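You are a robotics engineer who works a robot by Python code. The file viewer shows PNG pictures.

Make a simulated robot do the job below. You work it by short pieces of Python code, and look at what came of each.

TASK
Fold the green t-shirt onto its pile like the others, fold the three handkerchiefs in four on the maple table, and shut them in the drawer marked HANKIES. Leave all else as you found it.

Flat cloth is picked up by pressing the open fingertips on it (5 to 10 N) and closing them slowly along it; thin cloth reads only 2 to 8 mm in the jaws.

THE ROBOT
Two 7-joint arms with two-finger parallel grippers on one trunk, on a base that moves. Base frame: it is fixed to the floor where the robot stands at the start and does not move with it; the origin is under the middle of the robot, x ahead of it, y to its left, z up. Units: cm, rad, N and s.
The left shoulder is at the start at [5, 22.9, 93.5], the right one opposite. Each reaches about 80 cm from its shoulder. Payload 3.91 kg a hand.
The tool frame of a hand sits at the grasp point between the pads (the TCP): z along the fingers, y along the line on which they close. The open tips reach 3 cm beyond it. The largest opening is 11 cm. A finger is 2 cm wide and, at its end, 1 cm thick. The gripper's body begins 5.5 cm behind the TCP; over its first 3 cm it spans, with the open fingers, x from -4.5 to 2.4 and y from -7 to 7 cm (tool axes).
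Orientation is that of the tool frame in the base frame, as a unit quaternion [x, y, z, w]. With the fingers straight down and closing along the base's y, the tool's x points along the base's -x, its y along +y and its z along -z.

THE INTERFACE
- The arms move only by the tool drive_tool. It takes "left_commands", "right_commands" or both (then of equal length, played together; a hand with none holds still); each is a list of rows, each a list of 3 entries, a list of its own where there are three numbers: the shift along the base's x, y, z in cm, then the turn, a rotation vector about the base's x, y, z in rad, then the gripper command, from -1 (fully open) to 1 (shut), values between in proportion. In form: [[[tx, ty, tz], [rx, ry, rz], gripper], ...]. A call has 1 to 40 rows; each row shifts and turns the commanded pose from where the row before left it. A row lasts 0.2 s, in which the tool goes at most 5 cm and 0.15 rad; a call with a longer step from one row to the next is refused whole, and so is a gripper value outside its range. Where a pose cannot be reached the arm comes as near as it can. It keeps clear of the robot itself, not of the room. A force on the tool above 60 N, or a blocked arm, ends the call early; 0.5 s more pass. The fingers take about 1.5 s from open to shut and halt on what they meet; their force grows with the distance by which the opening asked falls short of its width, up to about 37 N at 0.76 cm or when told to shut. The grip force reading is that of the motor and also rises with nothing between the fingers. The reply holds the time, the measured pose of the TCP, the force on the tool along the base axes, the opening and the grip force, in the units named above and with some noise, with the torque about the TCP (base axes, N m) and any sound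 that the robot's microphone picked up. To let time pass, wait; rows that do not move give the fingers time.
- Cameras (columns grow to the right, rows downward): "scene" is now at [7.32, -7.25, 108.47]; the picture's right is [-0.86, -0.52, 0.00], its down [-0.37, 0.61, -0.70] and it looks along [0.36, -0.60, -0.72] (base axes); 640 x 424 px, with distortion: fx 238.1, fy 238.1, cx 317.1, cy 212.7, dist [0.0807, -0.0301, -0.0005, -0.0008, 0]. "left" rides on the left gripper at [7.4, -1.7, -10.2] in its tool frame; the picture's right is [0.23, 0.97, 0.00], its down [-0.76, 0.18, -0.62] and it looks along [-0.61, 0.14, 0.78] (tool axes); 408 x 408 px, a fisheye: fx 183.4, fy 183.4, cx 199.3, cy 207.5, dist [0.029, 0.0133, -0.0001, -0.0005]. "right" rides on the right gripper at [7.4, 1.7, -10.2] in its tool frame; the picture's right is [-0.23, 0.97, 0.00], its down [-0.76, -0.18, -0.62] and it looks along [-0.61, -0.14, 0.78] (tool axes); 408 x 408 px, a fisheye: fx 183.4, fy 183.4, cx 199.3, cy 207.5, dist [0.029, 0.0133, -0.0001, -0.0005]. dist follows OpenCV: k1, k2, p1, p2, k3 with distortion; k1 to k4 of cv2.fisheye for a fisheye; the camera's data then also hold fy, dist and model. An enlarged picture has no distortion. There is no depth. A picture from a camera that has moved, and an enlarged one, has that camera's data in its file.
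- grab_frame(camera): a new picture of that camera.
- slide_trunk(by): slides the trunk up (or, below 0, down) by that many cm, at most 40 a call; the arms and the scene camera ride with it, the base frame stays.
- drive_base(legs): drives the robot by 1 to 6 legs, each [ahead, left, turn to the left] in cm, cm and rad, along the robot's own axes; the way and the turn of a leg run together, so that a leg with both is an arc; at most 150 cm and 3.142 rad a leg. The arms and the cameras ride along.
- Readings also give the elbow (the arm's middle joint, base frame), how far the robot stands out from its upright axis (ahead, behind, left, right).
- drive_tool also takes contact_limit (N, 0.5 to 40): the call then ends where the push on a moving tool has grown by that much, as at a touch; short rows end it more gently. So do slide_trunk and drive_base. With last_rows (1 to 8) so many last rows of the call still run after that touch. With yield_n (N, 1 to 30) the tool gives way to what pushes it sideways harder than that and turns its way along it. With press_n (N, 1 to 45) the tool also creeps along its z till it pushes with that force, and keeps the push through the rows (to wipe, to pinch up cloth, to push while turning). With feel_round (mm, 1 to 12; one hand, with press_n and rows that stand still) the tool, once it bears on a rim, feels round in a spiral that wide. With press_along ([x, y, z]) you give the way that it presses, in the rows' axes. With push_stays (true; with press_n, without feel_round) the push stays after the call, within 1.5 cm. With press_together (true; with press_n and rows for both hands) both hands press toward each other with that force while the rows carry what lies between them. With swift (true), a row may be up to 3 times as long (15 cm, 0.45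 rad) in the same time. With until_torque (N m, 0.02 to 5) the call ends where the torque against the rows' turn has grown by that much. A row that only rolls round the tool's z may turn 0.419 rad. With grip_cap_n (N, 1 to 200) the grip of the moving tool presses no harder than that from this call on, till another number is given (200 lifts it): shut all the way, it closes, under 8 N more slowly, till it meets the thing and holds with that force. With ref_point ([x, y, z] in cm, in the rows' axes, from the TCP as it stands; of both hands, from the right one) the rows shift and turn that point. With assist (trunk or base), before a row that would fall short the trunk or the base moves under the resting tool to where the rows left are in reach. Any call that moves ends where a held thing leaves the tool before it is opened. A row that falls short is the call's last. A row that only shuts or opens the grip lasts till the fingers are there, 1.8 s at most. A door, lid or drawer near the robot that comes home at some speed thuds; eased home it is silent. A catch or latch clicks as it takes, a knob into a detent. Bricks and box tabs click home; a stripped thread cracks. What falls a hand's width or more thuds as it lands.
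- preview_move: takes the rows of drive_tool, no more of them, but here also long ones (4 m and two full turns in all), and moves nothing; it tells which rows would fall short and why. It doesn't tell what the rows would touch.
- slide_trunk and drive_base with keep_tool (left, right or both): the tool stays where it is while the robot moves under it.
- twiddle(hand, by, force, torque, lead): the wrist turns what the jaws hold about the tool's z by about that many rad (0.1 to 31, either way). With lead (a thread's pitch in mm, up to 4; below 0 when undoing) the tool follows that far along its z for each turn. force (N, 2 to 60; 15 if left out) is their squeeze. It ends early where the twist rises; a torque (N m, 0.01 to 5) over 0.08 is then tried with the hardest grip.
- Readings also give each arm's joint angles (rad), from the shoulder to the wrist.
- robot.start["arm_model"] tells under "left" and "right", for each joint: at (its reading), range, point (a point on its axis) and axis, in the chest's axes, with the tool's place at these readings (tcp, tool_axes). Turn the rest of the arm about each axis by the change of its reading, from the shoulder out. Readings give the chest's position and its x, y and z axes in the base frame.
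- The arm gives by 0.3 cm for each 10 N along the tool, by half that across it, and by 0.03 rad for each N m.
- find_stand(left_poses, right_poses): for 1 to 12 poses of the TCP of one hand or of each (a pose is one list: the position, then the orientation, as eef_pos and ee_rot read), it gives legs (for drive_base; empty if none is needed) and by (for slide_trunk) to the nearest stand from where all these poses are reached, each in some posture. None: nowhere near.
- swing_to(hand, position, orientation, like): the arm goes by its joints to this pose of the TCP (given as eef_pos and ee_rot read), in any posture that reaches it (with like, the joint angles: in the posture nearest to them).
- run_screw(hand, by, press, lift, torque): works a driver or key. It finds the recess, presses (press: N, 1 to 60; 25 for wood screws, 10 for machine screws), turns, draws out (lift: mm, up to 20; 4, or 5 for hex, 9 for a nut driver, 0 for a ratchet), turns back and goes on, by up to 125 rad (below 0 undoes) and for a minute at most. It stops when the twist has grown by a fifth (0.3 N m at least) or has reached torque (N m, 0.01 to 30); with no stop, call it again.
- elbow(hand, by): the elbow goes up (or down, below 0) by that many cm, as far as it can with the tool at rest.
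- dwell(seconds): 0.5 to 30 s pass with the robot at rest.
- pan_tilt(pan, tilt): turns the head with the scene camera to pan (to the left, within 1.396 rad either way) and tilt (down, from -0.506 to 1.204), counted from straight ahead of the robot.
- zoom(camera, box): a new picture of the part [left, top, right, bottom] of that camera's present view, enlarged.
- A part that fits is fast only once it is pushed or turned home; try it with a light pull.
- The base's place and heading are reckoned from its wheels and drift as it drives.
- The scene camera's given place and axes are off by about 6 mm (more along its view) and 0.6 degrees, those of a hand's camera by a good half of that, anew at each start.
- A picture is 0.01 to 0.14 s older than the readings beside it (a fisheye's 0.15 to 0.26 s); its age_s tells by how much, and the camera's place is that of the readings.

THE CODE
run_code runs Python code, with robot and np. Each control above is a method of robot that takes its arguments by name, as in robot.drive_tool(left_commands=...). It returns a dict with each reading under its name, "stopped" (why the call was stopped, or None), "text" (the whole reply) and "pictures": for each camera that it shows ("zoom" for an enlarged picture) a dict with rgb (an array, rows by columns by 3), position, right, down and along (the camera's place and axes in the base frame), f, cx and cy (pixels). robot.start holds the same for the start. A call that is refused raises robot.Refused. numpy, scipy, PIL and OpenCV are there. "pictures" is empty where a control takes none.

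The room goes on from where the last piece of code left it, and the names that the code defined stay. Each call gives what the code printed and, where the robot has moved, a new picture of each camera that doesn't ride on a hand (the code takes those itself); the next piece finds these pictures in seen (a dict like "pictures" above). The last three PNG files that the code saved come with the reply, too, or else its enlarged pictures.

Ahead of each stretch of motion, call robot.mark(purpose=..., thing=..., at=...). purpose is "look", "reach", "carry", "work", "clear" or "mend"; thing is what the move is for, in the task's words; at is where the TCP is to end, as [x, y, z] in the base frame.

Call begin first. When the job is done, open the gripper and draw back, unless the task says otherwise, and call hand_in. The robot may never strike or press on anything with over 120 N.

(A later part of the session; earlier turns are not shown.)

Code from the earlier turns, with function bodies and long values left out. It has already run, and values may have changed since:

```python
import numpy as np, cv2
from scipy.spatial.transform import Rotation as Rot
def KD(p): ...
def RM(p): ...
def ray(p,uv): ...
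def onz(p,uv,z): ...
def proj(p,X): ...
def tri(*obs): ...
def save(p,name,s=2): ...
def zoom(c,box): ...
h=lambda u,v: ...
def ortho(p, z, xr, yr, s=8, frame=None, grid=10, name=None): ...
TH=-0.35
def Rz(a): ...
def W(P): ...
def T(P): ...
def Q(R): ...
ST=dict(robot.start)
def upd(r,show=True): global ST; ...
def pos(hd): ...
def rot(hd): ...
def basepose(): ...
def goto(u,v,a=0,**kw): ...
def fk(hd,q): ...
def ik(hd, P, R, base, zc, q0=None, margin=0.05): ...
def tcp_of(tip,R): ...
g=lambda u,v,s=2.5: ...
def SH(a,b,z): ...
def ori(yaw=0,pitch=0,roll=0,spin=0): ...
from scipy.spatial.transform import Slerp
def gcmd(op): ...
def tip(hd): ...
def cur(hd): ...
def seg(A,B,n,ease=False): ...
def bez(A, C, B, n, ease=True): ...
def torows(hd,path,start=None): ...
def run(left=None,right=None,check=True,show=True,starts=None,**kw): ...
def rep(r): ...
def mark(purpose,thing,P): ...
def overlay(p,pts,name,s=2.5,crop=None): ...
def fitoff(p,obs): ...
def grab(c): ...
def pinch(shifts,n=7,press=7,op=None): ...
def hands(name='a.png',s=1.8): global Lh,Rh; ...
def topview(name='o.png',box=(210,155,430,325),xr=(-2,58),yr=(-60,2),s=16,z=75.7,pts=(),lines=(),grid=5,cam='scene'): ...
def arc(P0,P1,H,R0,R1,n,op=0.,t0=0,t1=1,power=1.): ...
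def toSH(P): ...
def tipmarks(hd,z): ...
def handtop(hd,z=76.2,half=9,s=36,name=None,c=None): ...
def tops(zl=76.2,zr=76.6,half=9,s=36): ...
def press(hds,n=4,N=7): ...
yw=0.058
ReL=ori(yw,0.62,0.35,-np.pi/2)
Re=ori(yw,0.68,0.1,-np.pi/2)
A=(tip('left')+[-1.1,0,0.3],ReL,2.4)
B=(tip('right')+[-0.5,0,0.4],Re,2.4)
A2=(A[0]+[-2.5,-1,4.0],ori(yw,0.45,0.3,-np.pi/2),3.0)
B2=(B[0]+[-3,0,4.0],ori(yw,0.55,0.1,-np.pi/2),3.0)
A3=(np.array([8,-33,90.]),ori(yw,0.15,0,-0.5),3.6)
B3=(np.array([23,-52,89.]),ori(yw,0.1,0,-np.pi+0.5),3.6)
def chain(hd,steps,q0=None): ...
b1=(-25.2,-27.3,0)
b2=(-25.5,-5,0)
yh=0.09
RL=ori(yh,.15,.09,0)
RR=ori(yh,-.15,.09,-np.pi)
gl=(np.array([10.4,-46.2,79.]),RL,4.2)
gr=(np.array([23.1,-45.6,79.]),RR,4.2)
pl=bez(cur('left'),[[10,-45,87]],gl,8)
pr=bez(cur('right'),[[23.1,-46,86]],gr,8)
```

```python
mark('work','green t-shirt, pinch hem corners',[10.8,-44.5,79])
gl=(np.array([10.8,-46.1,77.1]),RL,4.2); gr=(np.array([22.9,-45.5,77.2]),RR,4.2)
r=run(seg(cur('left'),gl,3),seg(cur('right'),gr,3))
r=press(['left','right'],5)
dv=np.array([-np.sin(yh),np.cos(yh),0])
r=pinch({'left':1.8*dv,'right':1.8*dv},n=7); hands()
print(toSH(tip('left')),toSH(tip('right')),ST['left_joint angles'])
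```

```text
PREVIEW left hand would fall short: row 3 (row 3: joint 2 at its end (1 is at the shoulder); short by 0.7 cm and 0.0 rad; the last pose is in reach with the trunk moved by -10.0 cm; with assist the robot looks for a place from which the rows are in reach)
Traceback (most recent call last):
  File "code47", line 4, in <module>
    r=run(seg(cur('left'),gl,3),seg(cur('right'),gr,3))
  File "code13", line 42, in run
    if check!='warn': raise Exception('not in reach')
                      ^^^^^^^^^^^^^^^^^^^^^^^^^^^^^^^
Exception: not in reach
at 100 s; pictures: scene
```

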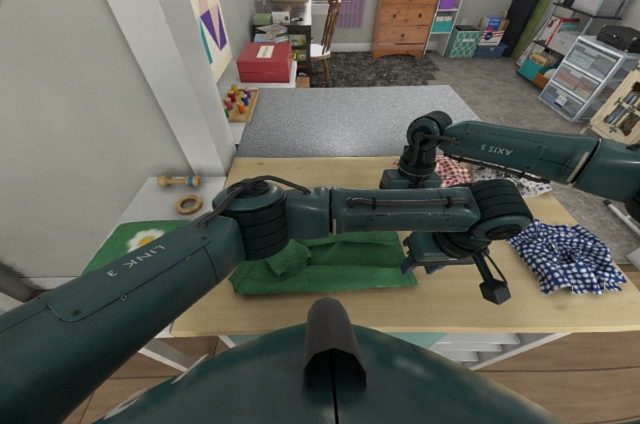

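```python
print(ST['left_joint angles'])
for p,ro in((.05,.09),(.0,.09),(.05,.05),(.0,.05),(-.05,.07)):
    R_=ori(yh,p,ro,0); pl=seg(cur('left'),(np.array([10.8,-46.1,77.1]),R_,4.2),3); pl+=seg(pl[-1],(np.array([10.8,-46.1,75.7]),R_,4.2),2)
    print(p,ro,robot.preview_move(left_commands=torows('left',pl))['text'])
```

```text
[1.239, -0.412, -1.539, 1.19, 1.093, -1.709, 1.663]
0.05 0.09 left hand would fall short: row 3 (row 3: joint 2 at its end (1 is at the shoulder); short by 0.7 cm and 0.035 rad; the last pose is in reach with the trunk moved by -5.0 cm; with assist the robot looks for a place from which the rows are in reach)
0.0 0.09 left hand would fall short: row 3 (row 3: joint 2 at its end (1 is at the shoulder); short by 0.7 cm and 0.052 rad; the last pose is in reach with the trunk moved by -5.0 cm; with assist the robot looks for a place from which the rows are in reach)
0.05 0.05 every row is in reach
0.0 0.05 every row is in reach
-0.05 0.07 every row is in reach
at 100 s; pictures: scene
```

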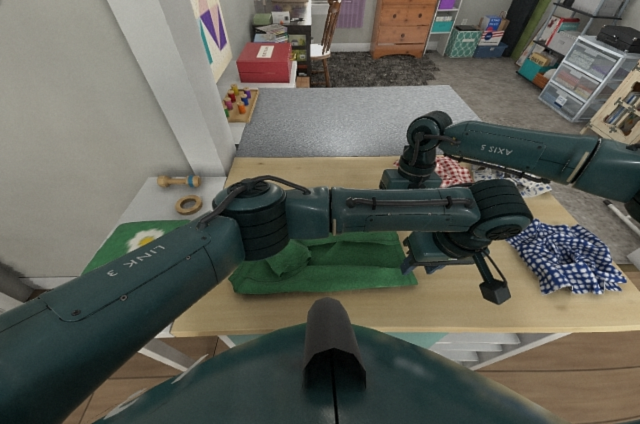

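```python
RL=ori(yh,.05,.05,0); RR=ori(yh,-.2,.08,-np.pi)
mark('work','green t-shirt, pinch hem corners',[10.8,-44.5,79])
gl=(np.array([10.8,-46.0,77.0]),RL,4.2); gr=(np.array([22.9,-45.5,77.2]),RR,4.2)
r=run(seg(cur('left'),gl,4),seg(cur('right'),gr,4))
r=press(['left','right'],5)
dv=np.array([-np.sin(yh),np.cos(yh),0])
r=pinch({'left':1.8*dv,'right':1.8*dv},n=7); hands()
print(toSH(tip('left')),toSH(tip('right')),ST['left_joint angles'])
```

```text
t=101.7 stop=None | l tip[ 10.8  -46.03  77.  ] F=[ 0.23 -0.34  0.2 ] gap=4.03 gf=0.0 | r tip[ 22.89 -45.52  77.16] F=[-0.15  0.69  0.3 ] gap=4.26 gf=0.0 
   >> ['stops so far: 1']
t=103.0 stop=None | l tip[ 10.84 -46.02  76.11] F=[1.14 0.1  6.8 ] gap=4.03 gf=0.2 | r tip[ 22.87 -45.49  76.51] F=[-1.54 -0.45  8.2 ] gap=4.26 gf=0.0 
   >> ['stops so far: 1']
t=105.0 stop=None | l tip[ 10.7  -44.32  76.17] F=[ 0.08 -1.67  6.3 ] gap=0.33 gf=37.2 | r tip[ 22.71 -43.75  76.57] F=[-0.15 -1.33  6.7 ] gap=0.33 gf=37.8 
   >> ['stops so far: 1']
[36.36 -5.62 76.17] [36.48  6.4  76.57] [1.168, -0.318, -1.529, 1.223, 1.101, -1.642, 1.607]
at 105 s; pictures: scene, a.png
```

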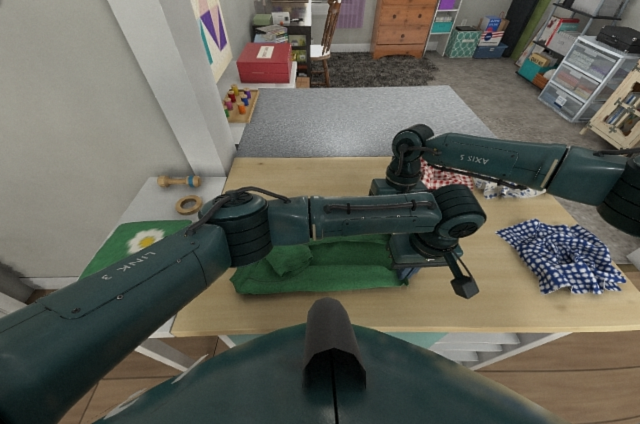

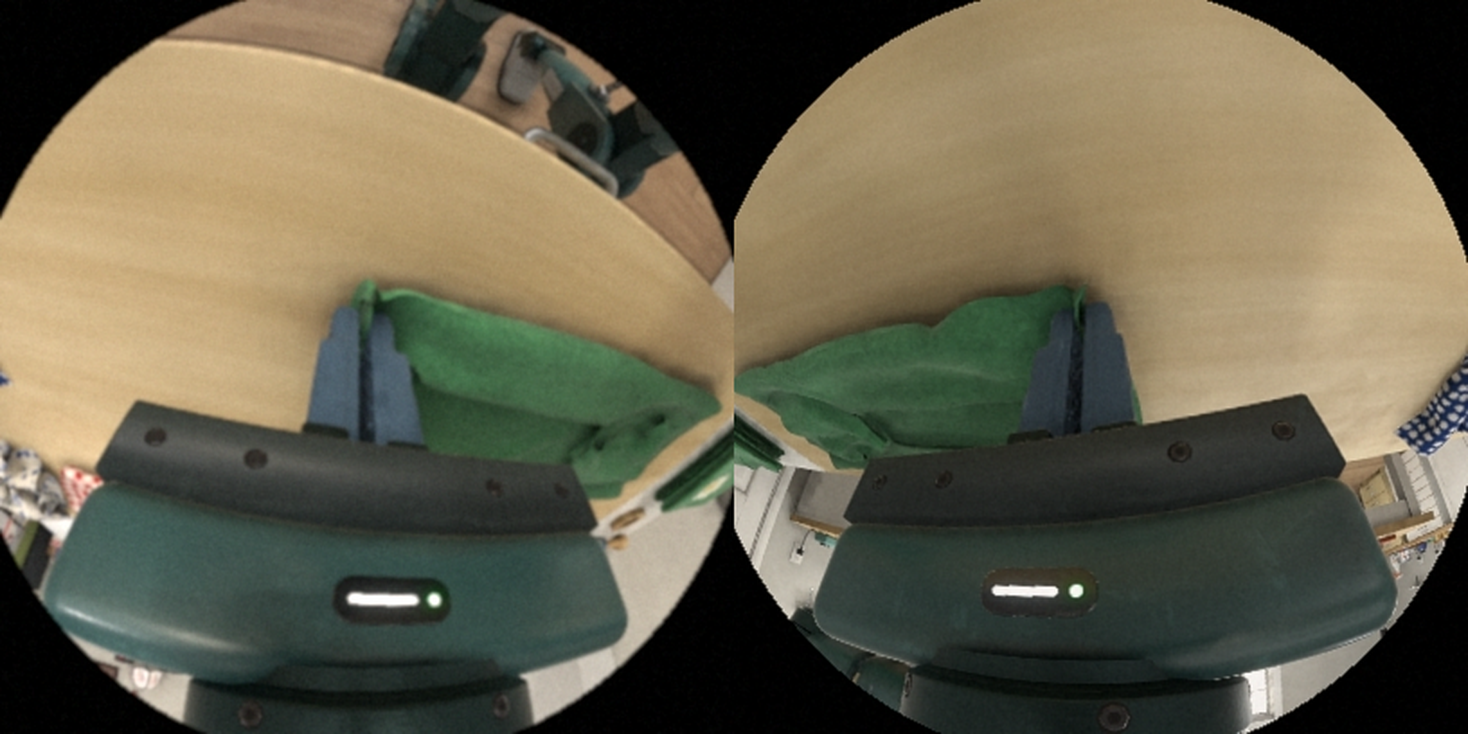

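```python
bL,bR=-5.65,6.45
RL1=ori(yw,.12,-.2,0); RR1=ori(yw,-.13,-.2,-np.pi)
TL=(SH(18.0,bL,91.6),RL1,0.); TR=(SH(18.0,bR,91.8),RR1,0.)
pl=bez(cur('left'),[SH(35.5,bL,85.5),SH(26,bL,93.3)],TL,14,False); pr=bez(cur('right'),[SH(35.6,bR,85.8),SH(26,bR,93.5)],TR,14,False)
mark('work','green t-shirt, fold in half',TL[0]+[0,0,3])
r=run(pl,pr); hands(); save(zoom('scene',[200,150,450,330]),'b.png'); print(ST['left_joint angles'],ST['right_joint angles'])
```

```text
t=108.4 stop=None | l tip[  9.63 -25.89  91.23] F=[ 0.41  0.04 -0.2 ] gap=0.33 gf=36.9 | r tip[ 21.7  -25.24  91.39] F=[-0.46 -0.49 -0.4 ] gap=0.33 gf=36.9 
   >> ['stops so far: 1']
[1.354, 0.424, -1.244, 2.152, 1.386, -1.691, 1.705] [1.714, -0.005, -1.672, 1.164, -1.368, 1.768, 1.101]
at 109 s; pictures: scene, a.png, b.png
```

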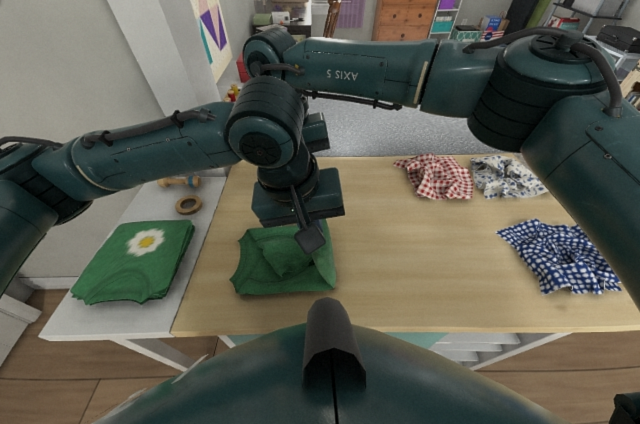

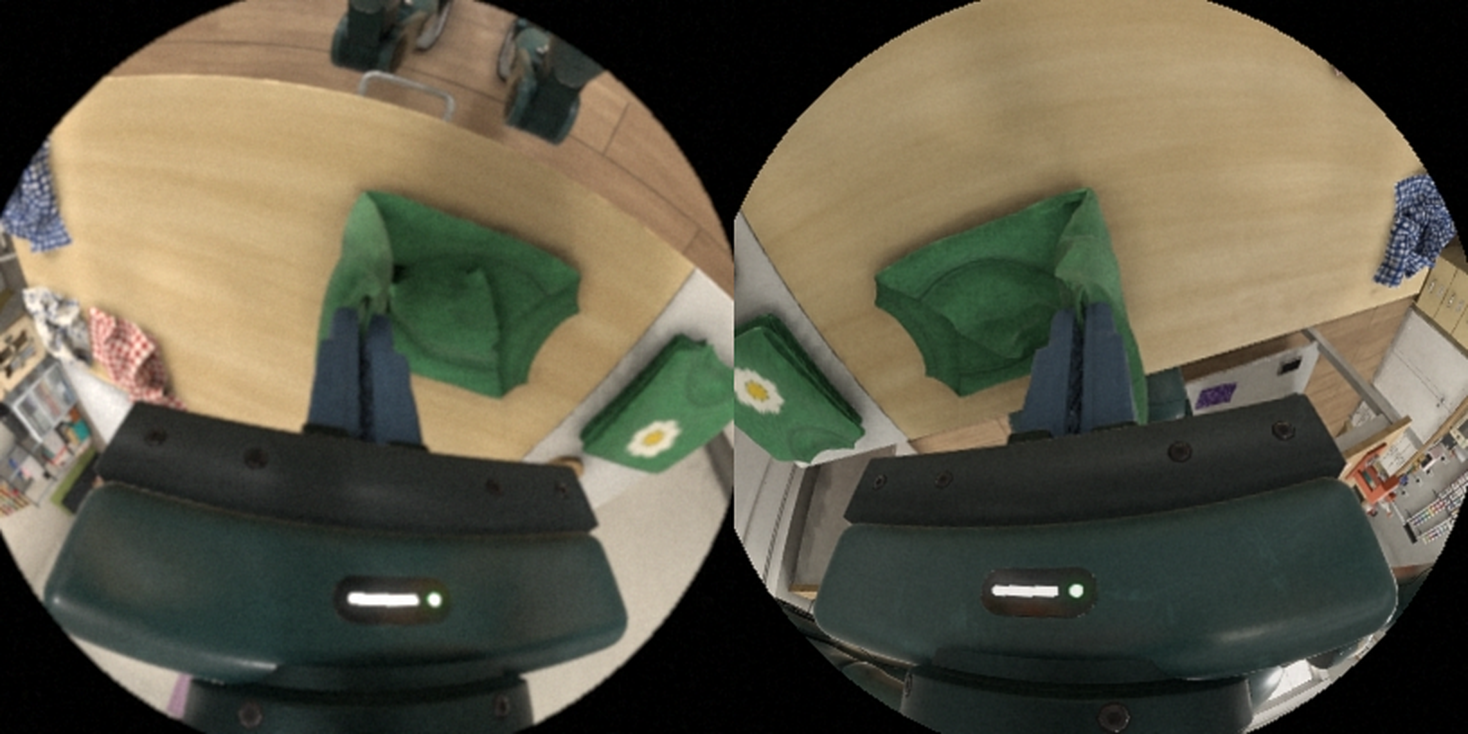

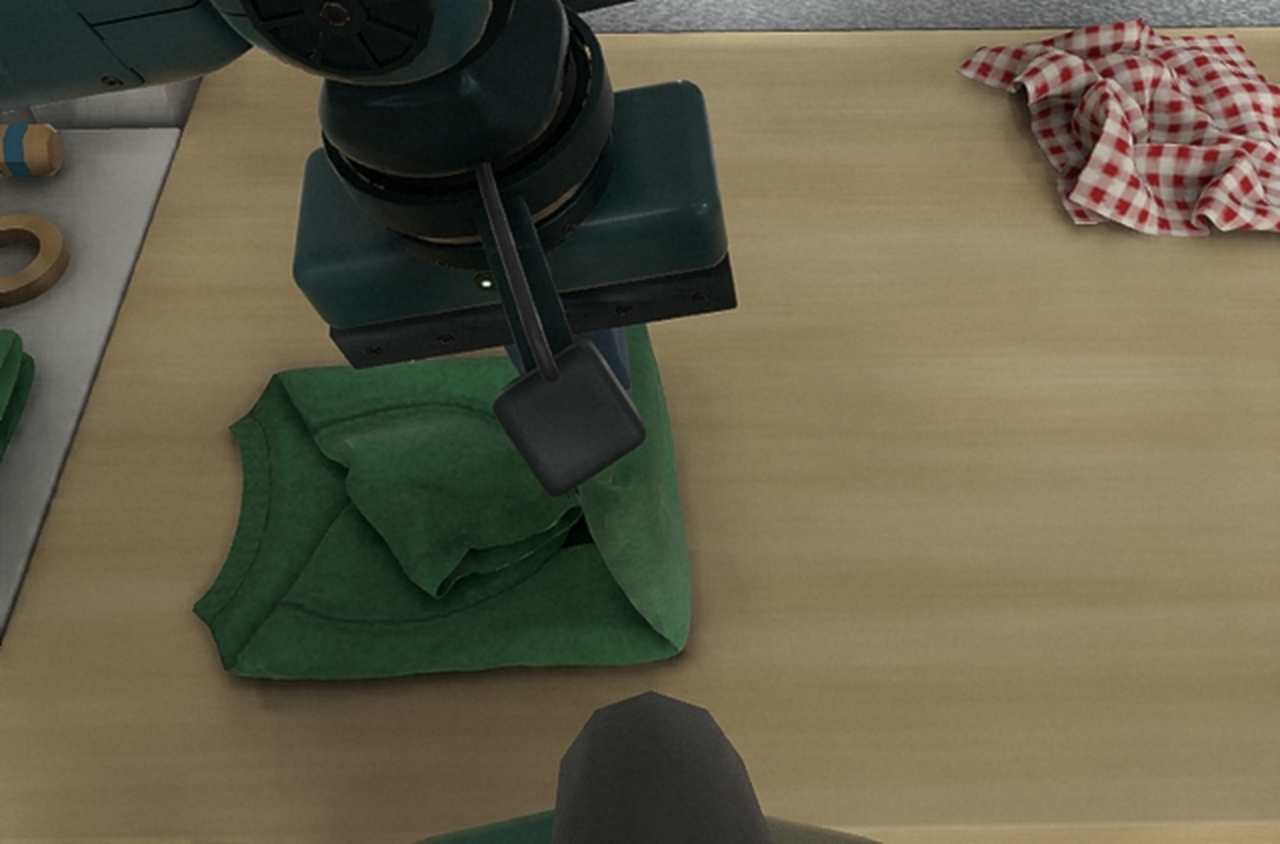

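```python
mark('work','green t-shirt, fold in half',SH(3.3,bL,81))
r=goto(-25.6,-7.3,keep_tool='both'); print(ST['left_joint angles'],ST['right_joint angles'])
tops(76.5,76.7,half=20,s=16)
```

```text
t=115.8 stop=stopped in leg 1: the robot was blocked (the scanner: something stands in the base's way); the commanded pose is now the measured one | l tip[  9.81 -25.42  91.26] F=[ 0.53  0.3  -0.1 ] gap=0.33 gf=36.6 | r tip[ 21.85 -24.8   91.4 ] F=[-0.72 -0.37 -0.3 ] gap=0.33 gf=36.9 
   >> ['stops so far: 2', "stopped in leg 1: the robot was blocked (the scanner: something stands in the base's way); the commanded pose is now the measured one"]
base (array([-25.17, -10.27]), -0.0020000000000000018) [59.0, 30.0, 30.0, 41.0]
[1.424, -0.091, -1.342, 1.686, 1.293, -1.651, 1.765] [1.737, 0.466, -1.698, 1.531, -1.417, 1.766, 0.983]
at 116 s; pictures: scene, o.png
```

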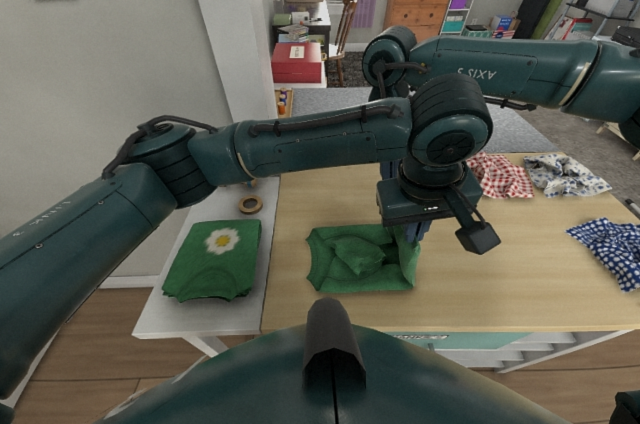

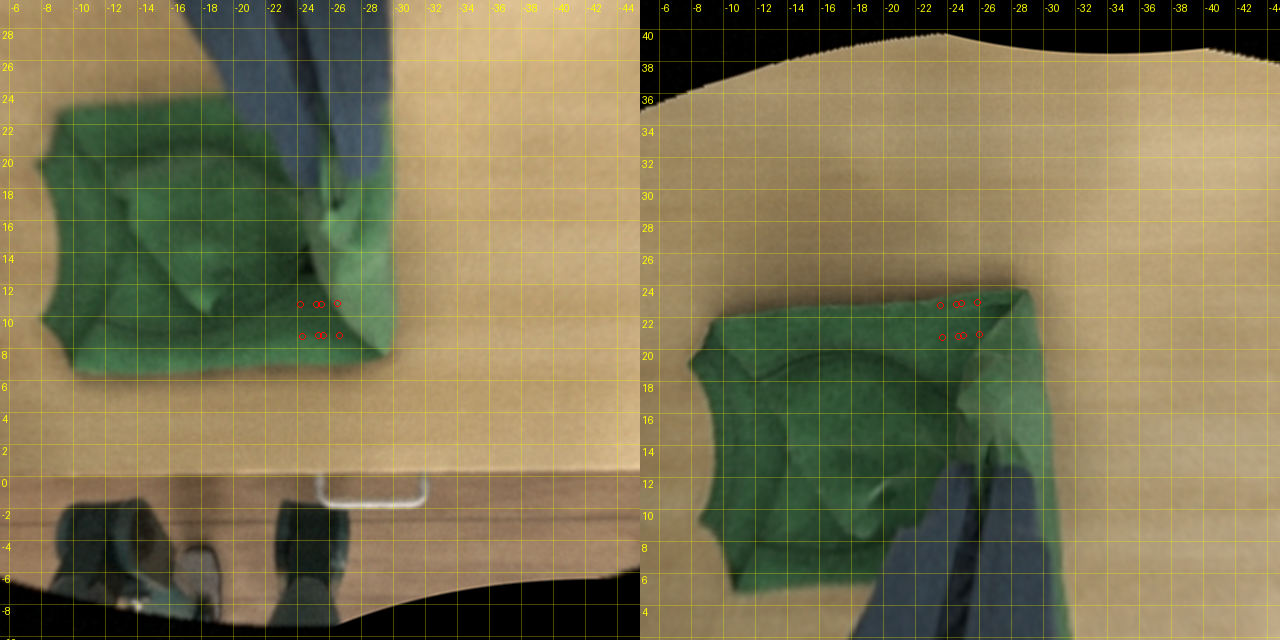

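```python
RL2=ori(yw,.12,-.55,0); RR2=ori(yw,-.13,-.55,-np.pi)
EL=(SH(3.9,bL+0.1,78.4),RL2,0.); ER=(SH(3.9,bR-0.3,78.6),RR2,0.)
mark('work','green t-shirt, fold in half',EL[0]+[0,1.5,2.5])
r=run(seg(cur('left'),EL,12,True),seg(cur('right'),ER,12,True)); hands()
Z=topview(z=77,box=(270,190,470,325),xr=(-2,34),yr=(-40,4),s=24,lines=[(SH(0,-8.5,0),SH(41,-8.5,0)),(SH(0,0,0),SH(41,0,0)),(SH(0,8.5,0),SH(41,8.5,0))])
```

```text
t=119.3 stop=None | l tip[  8.88 -11.91  78.36] F=[ 0.75  0.27 -0.1 ] gap=0.33 gf=36.9 | r tip[ 20.51 -11.21  78.6 ] F=[-0.97 -1.42 -0.6 ] gap=0.33 gf=36.6 
   >> ['stops so far: 2']
at 120 s; pictures: scene, a.png, o.png
```

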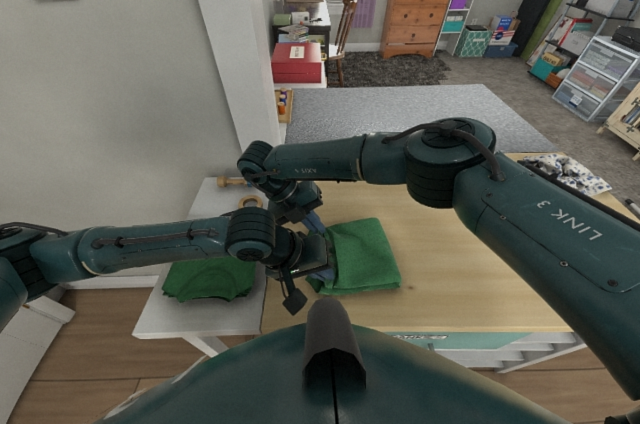

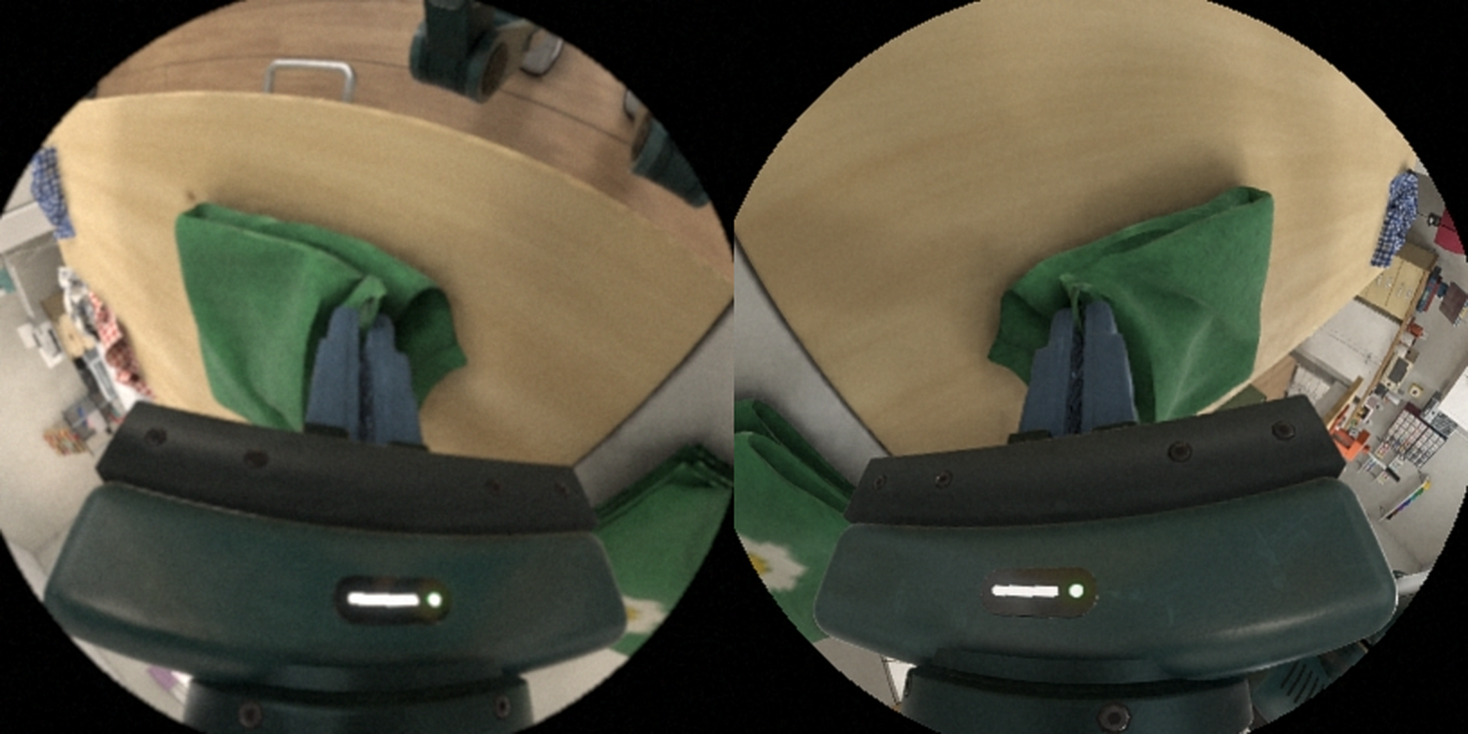

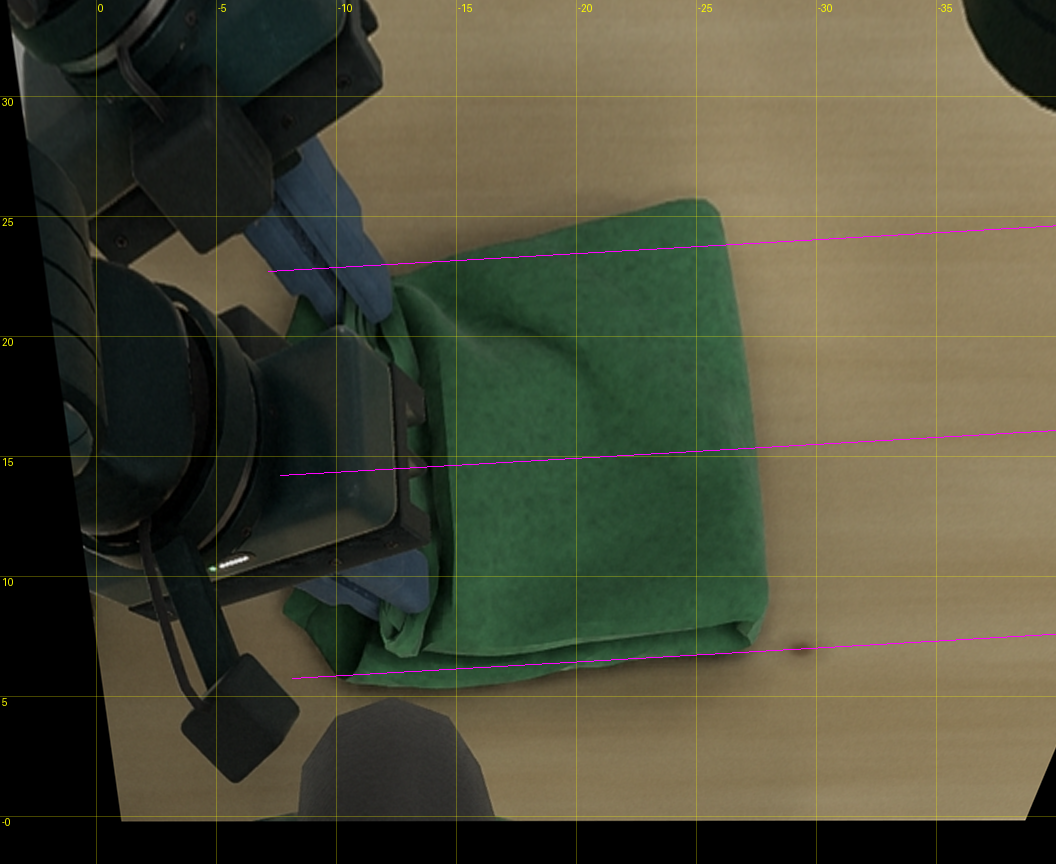

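```python
mark('clear','green t-shirt, hem',SH(1,bL,84))
A=(SH(2.2,bL,78.5),RL2,2.6); B=(SH(2.2,bR-.3,78.7),RR2,2.6)
pl=seg(cur('left'),A,4); pr=seg(cur('right'),B,4)
RL3=ori(yw,.12,-.08,0); RR3=ori(yw,-.13,-.08,-np.pi)
A2=(SH(1.5,bL,82.0),RL3,5.5); B2=(SH(1.5,bR-.3,82.2),RR3,5.5)
pl+=bez(A,[SH(-1,bL,79.5)],A2,7); pr+=bez(B,[SH(-1,bR-.3,79.7)],B2,7)
r=run(pl,pr); hands(); tops(76.8,77.0,half=12,s=27)
save(zoom('scene',[290,205,420,310]),'b.png')
```

```text
t=122.6 stop=None | l tip[ 8.68 -9.53 82.06] F=[ 0.57 -0.11  0.1 ] gap=5.54 gf=0.0 | r tip[20.52 -8.79 82.19] F=[-0.25 -0.2   0.1 ] gap=5.54 gf=0.0 
   >> ['stops so far: 2']
at 123 s; pictures: scene, a.png, o.png, b.png
```

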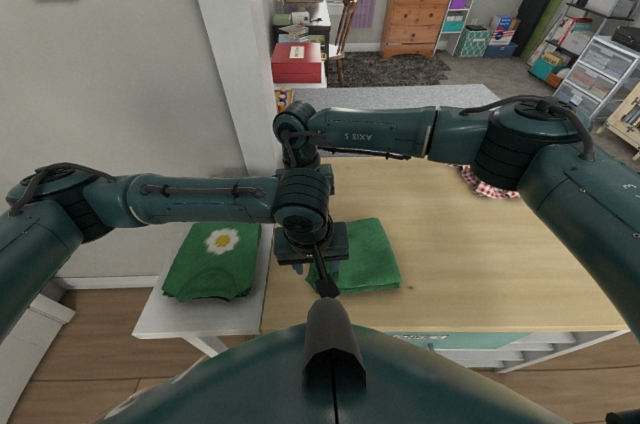

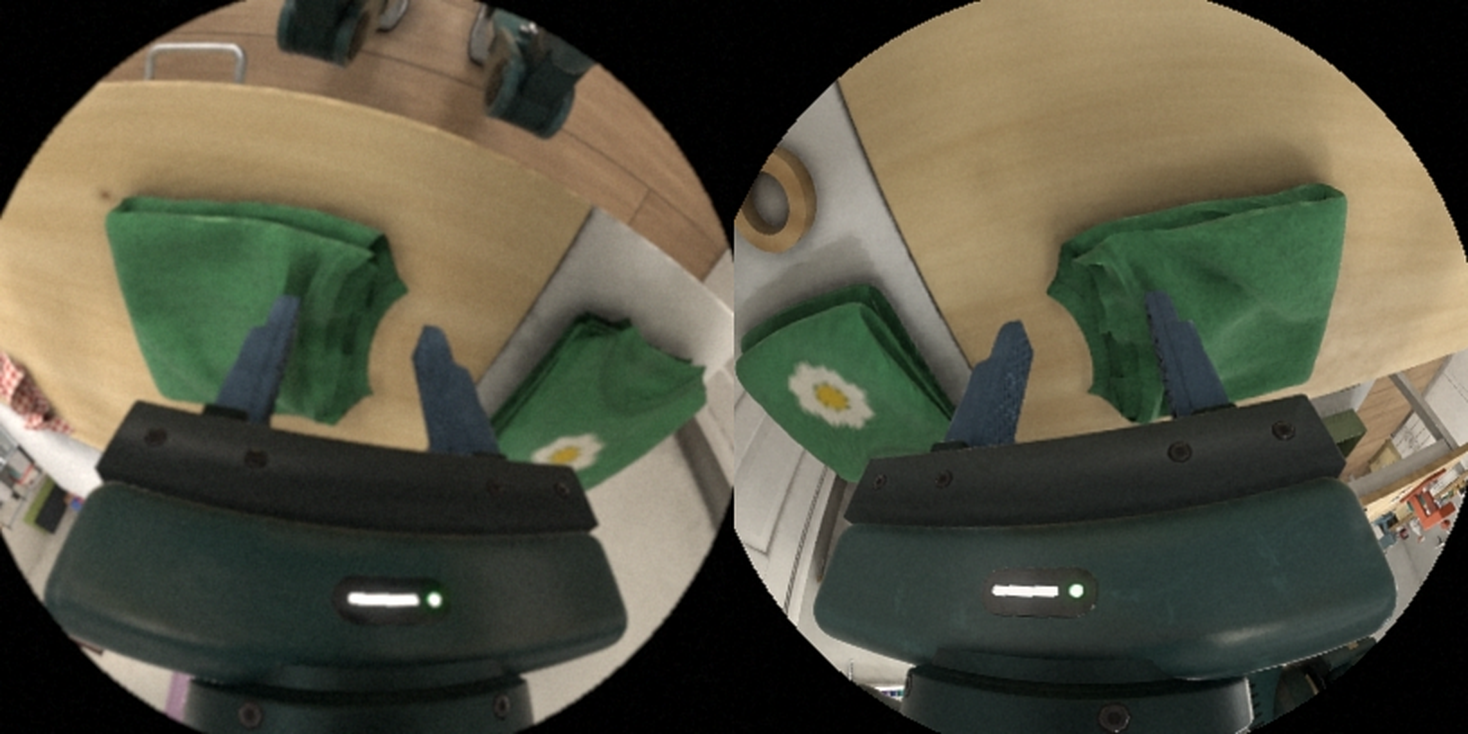

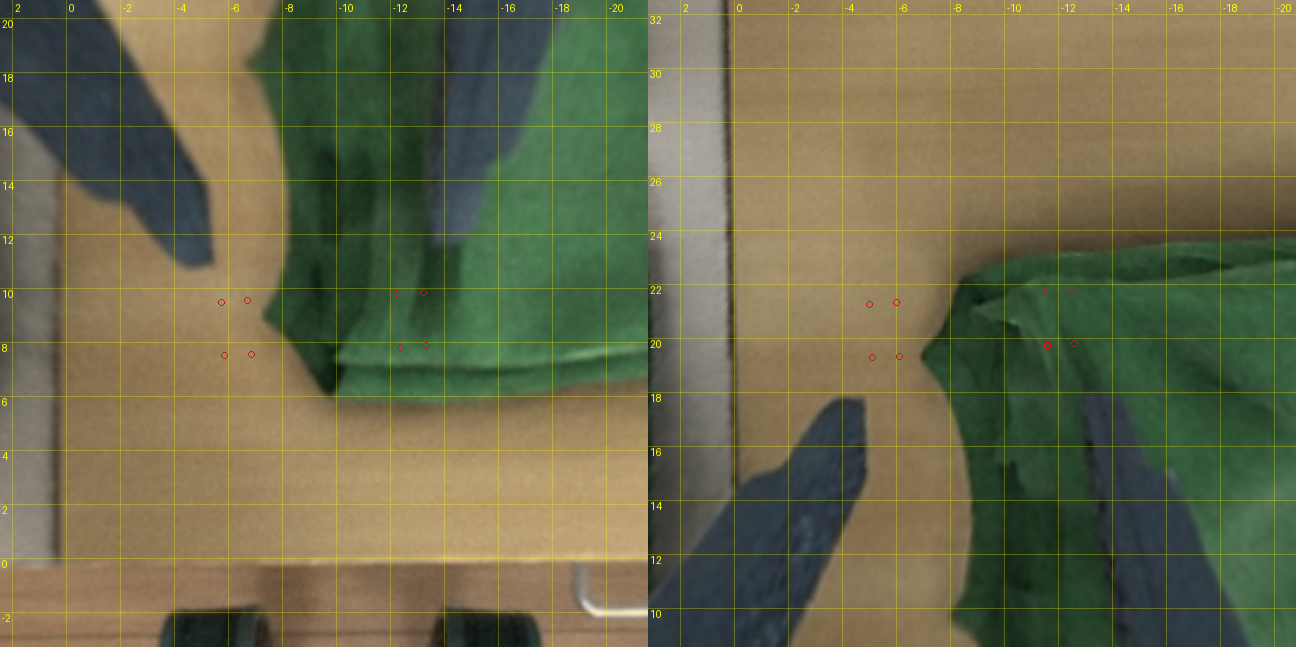

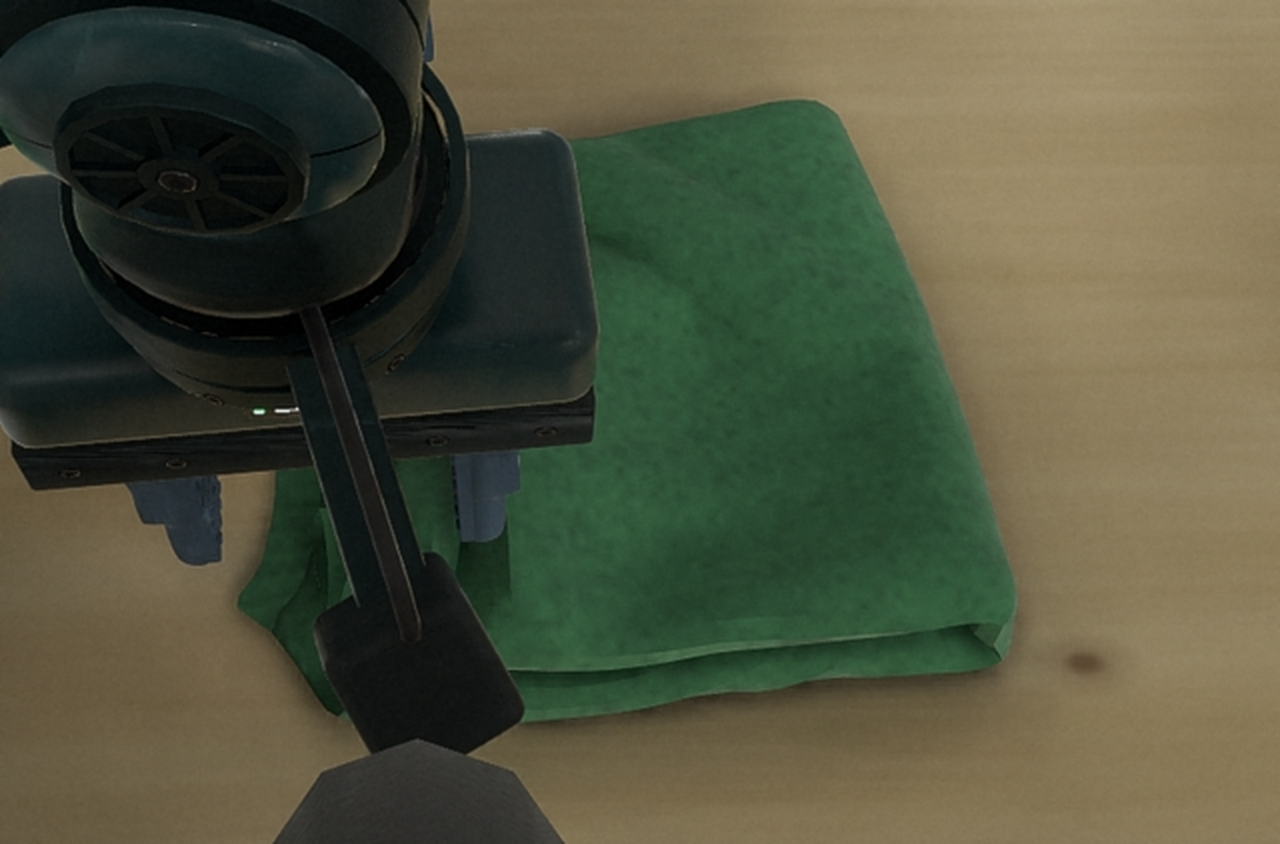

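```python
yh=0.1
RL=ori(yh,.12,.08,0); RR=ori(yh,-.15,.08,-np.pi)
gl=(np.array([10.0,-26.4,81.]),RL,5.6); gr=(np.array([21.6,-25.4,81.2]),RR,5.6)
mark('reach','green t-shirt, folded end',gl[0]+[0,0,3])
pl=bez(cur('left'),[[9.5,-21,85]],gl,8); pr=bez(cur('right'),[[21,-20,85]],gr,8)
r=run(pl,pr); tops(77.2,77.4,half=12,s=27); hands()
Z=topview(name='b.png',z=77.5,box=(130,190,430,325),xr=(-2,36),yr=(-32,26),s=20)
```

```text
t=124.7 stop=None | l tip[ 10.01 -26.43  81.02] F=[ 0.19  0.07 -0.1 ] gap=5.54 gf=0.1 | r tip[ 21.61 -25.48  81.24] F=[-0.05  0.73  0.2 ] gap=5.54 gf=0.0 
   >> ['stops so far: 2']
at 125 s; pictures: scene, o.png, a.png, b.png
```

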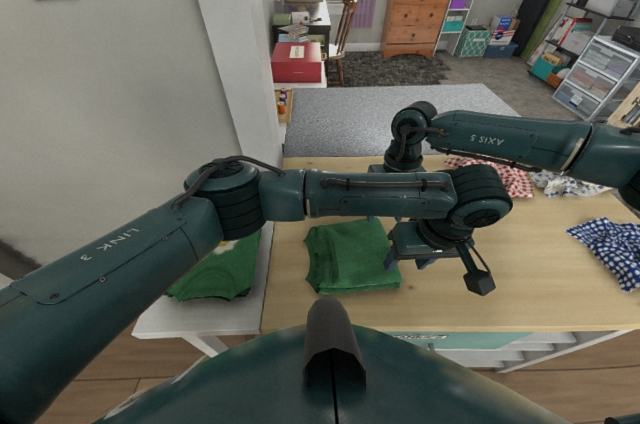

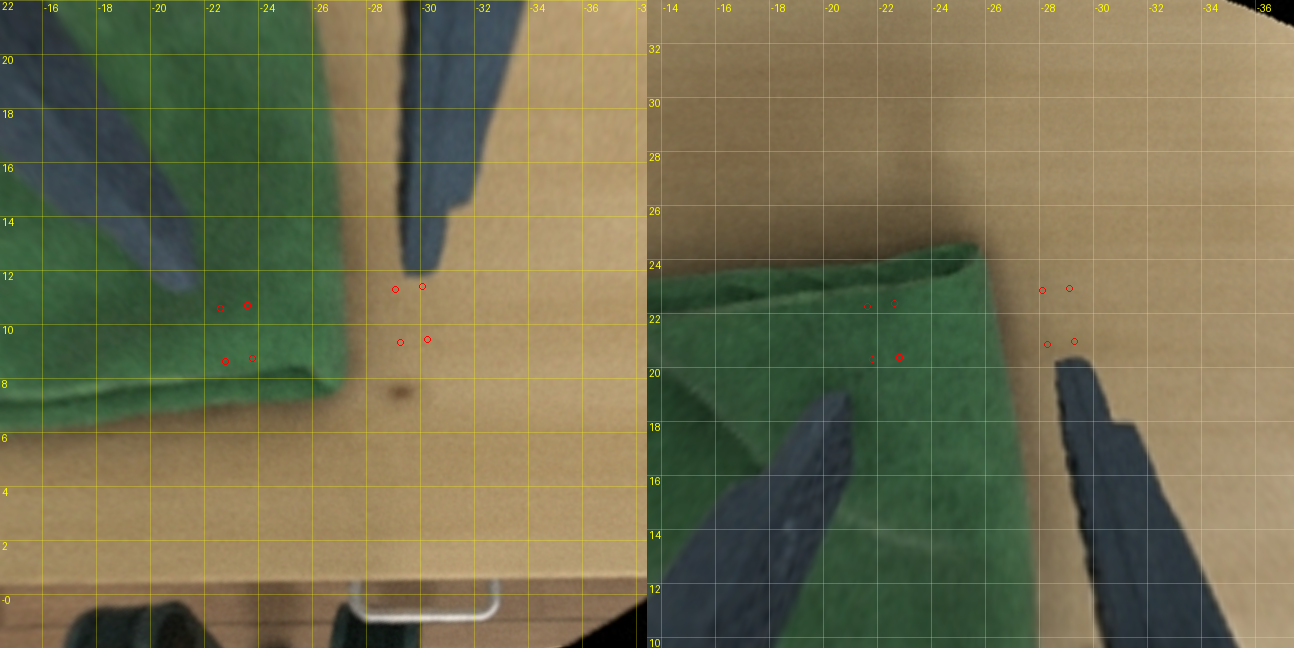

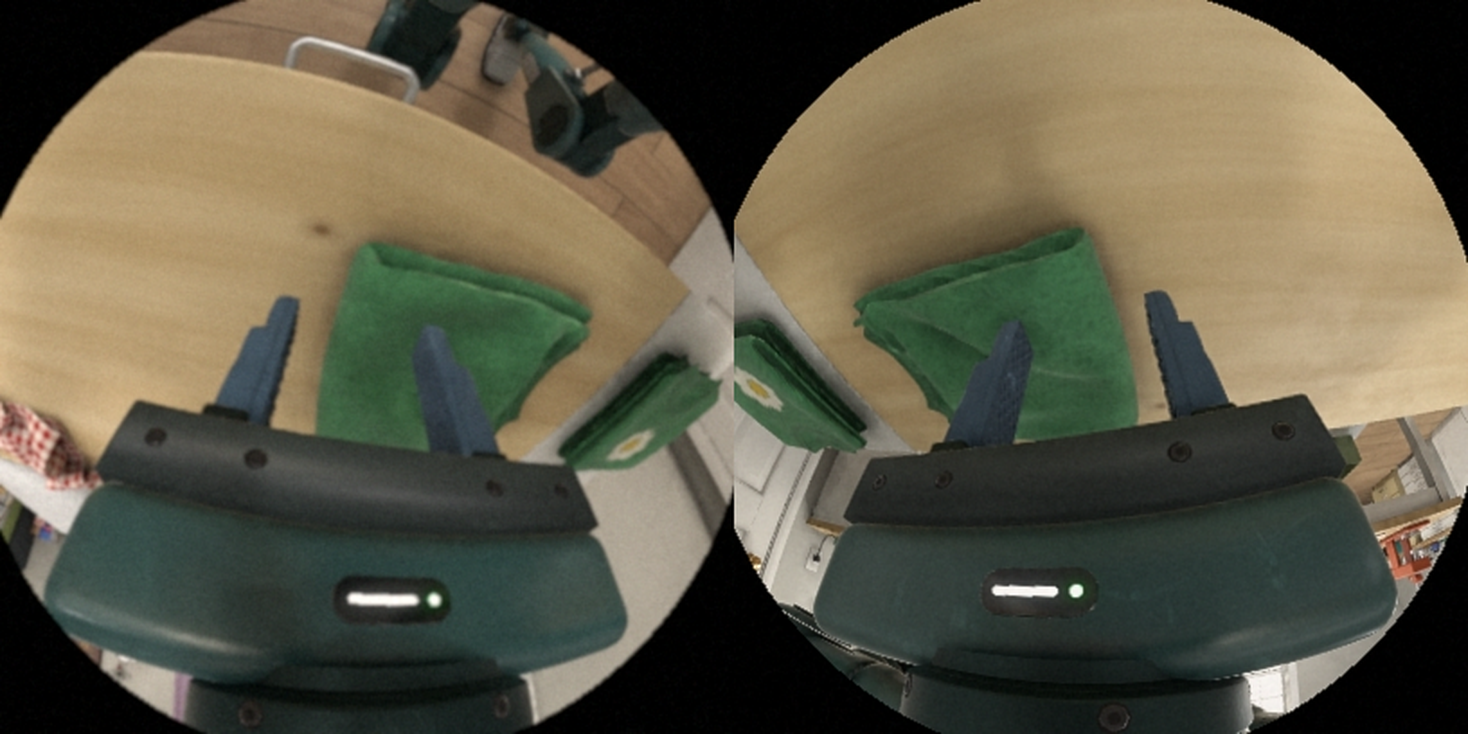

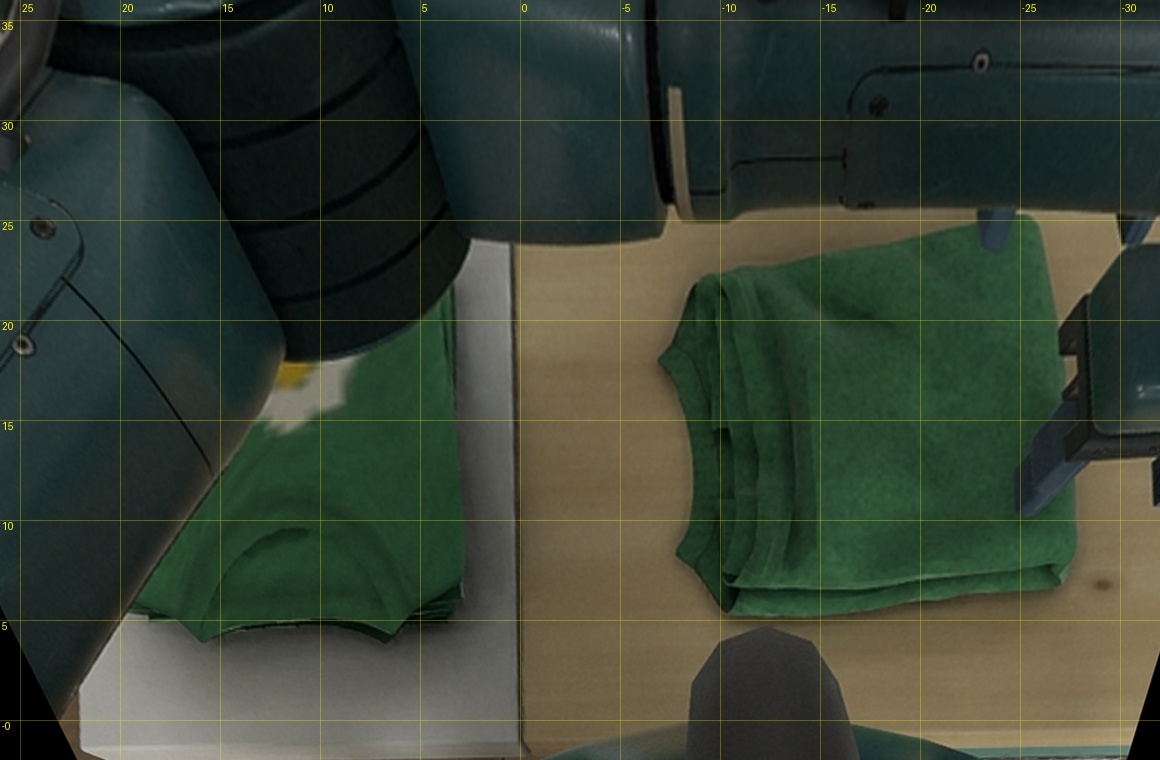

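```python
mark('work','green t-shirt, grip the folded end',[10.2,-24,79.3])
gl=(np.array([10.3,-26.6,77.3]),RL,5.6); gr=(np.array([21.7,-25.7,77.5]),RR,5.6)
r=run(seg(cur('left'),gl,4),seg(cur('right'),gr,4))
r=press(['left','right'],5,6)
dv=np.array([-np.sin(yh),np.cos(yh),0])
r=pinch({'left':2.3*dv,'right':2.3*dv},n=8,press=6); hands()
```

```text
t=126.0 stop=None | l tip[ 10.25 -26.58  77.28] F=[0.06 0.13 0.4 ] gap=5.54 gf=0.1 | r tip[ 21.68 -25.75  77.45] F=[-0.39  0.5   0.8 ] gap=5.54 gf=0.1 
   >> ['stops so far: 2']
t=127.2 stop=None | l tip[ 10.23 -26.56  76.55] F=[ 0.55 -0.33  3.3 ] gap=5.54 gf=0.1 | r tip[ 21.7  -25.7   76.85] F=[-0.41 -0.04  3.8 ] gap=5.54 gf=0.0 
   >> ['stops so far: 2']
t=129.6 stop=None | l tip[  9.95 -24.5   76.66] F=[ 0.97 -1.78  6.3 ] gap=0.86 gf=10.6 | r tip[ 21.38 -23.46  77.15] F=[-0.23 -0.83  5.1 ] gap=0.79 gf=35.3 
   >> ['stops so far: 2']
at 130 s; pictures: scene, a.png
```

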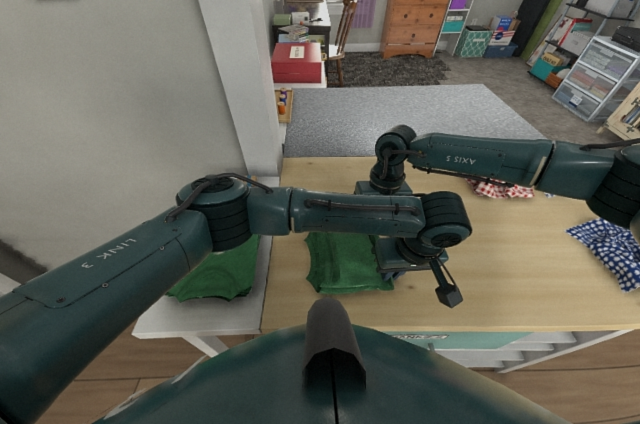

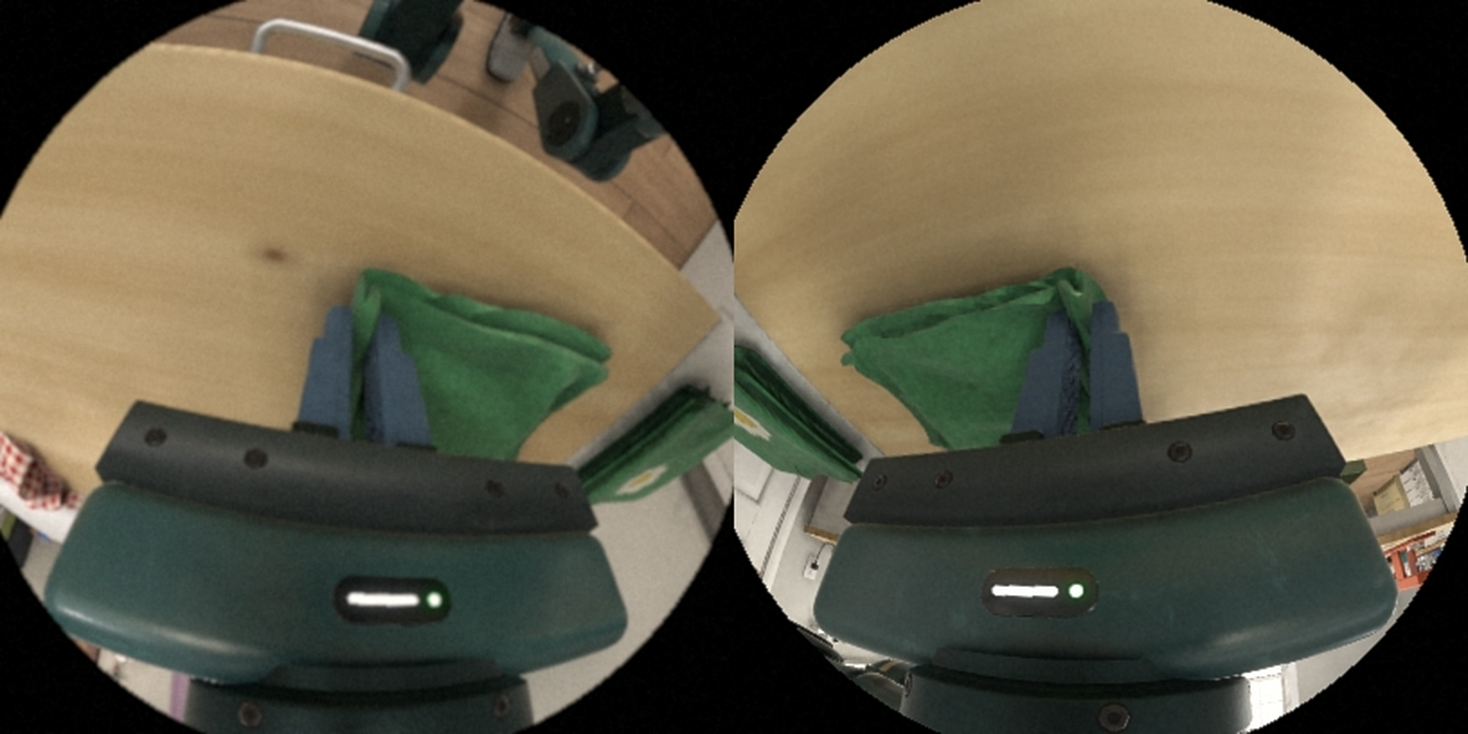

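```python
def pair(C,psi,roll=0,hw=5.72,pit=.14,op=0.):
    e=np.array([np.cos(psi),np.sin(psi),0]); C=np.array(C,float)
    return (C-hw*e,ori(psi,pit,roll,0),op),(C+hw*e+[0,0,.3],ori(psi,-pit,roll,-np.pi),op)
C0=(tip('left')+tip('right'))/2; C0[2]-=0.15
pl=[];pr=[]
n=12
for i in range(1,n+1):
    s=i/n; C=(1-s)**2*C0+2*s*(1-s)*np.array([15.6,-23.5,91])+s*s*np.array([15.2,-16,100.5])
    a,b=pair(C,yh,0.08*(1-s)); pl.append(a); pr.append(b)
mark('carry','green t-shirt',pl[-1][0]+[0,0,3])
r=run(pl,pr); hands(); save(zoom('scene',[230,120,450,320]),'b.png')
```

```text
t=132.6 stop=None | l tip[  9.58 -16.35 100.25] F=[ 0.57 -0.11 -0.4 ] gap=0.82 gf=9.1 | r tip[ 20.93 -15.38 100.47] F=[-0.44  0.05 -0.1 ] gap=0.79 gf=34.6 
   >> ['stops so far: 2']
at 133 s; pictures: scene, a.png, b.png
```

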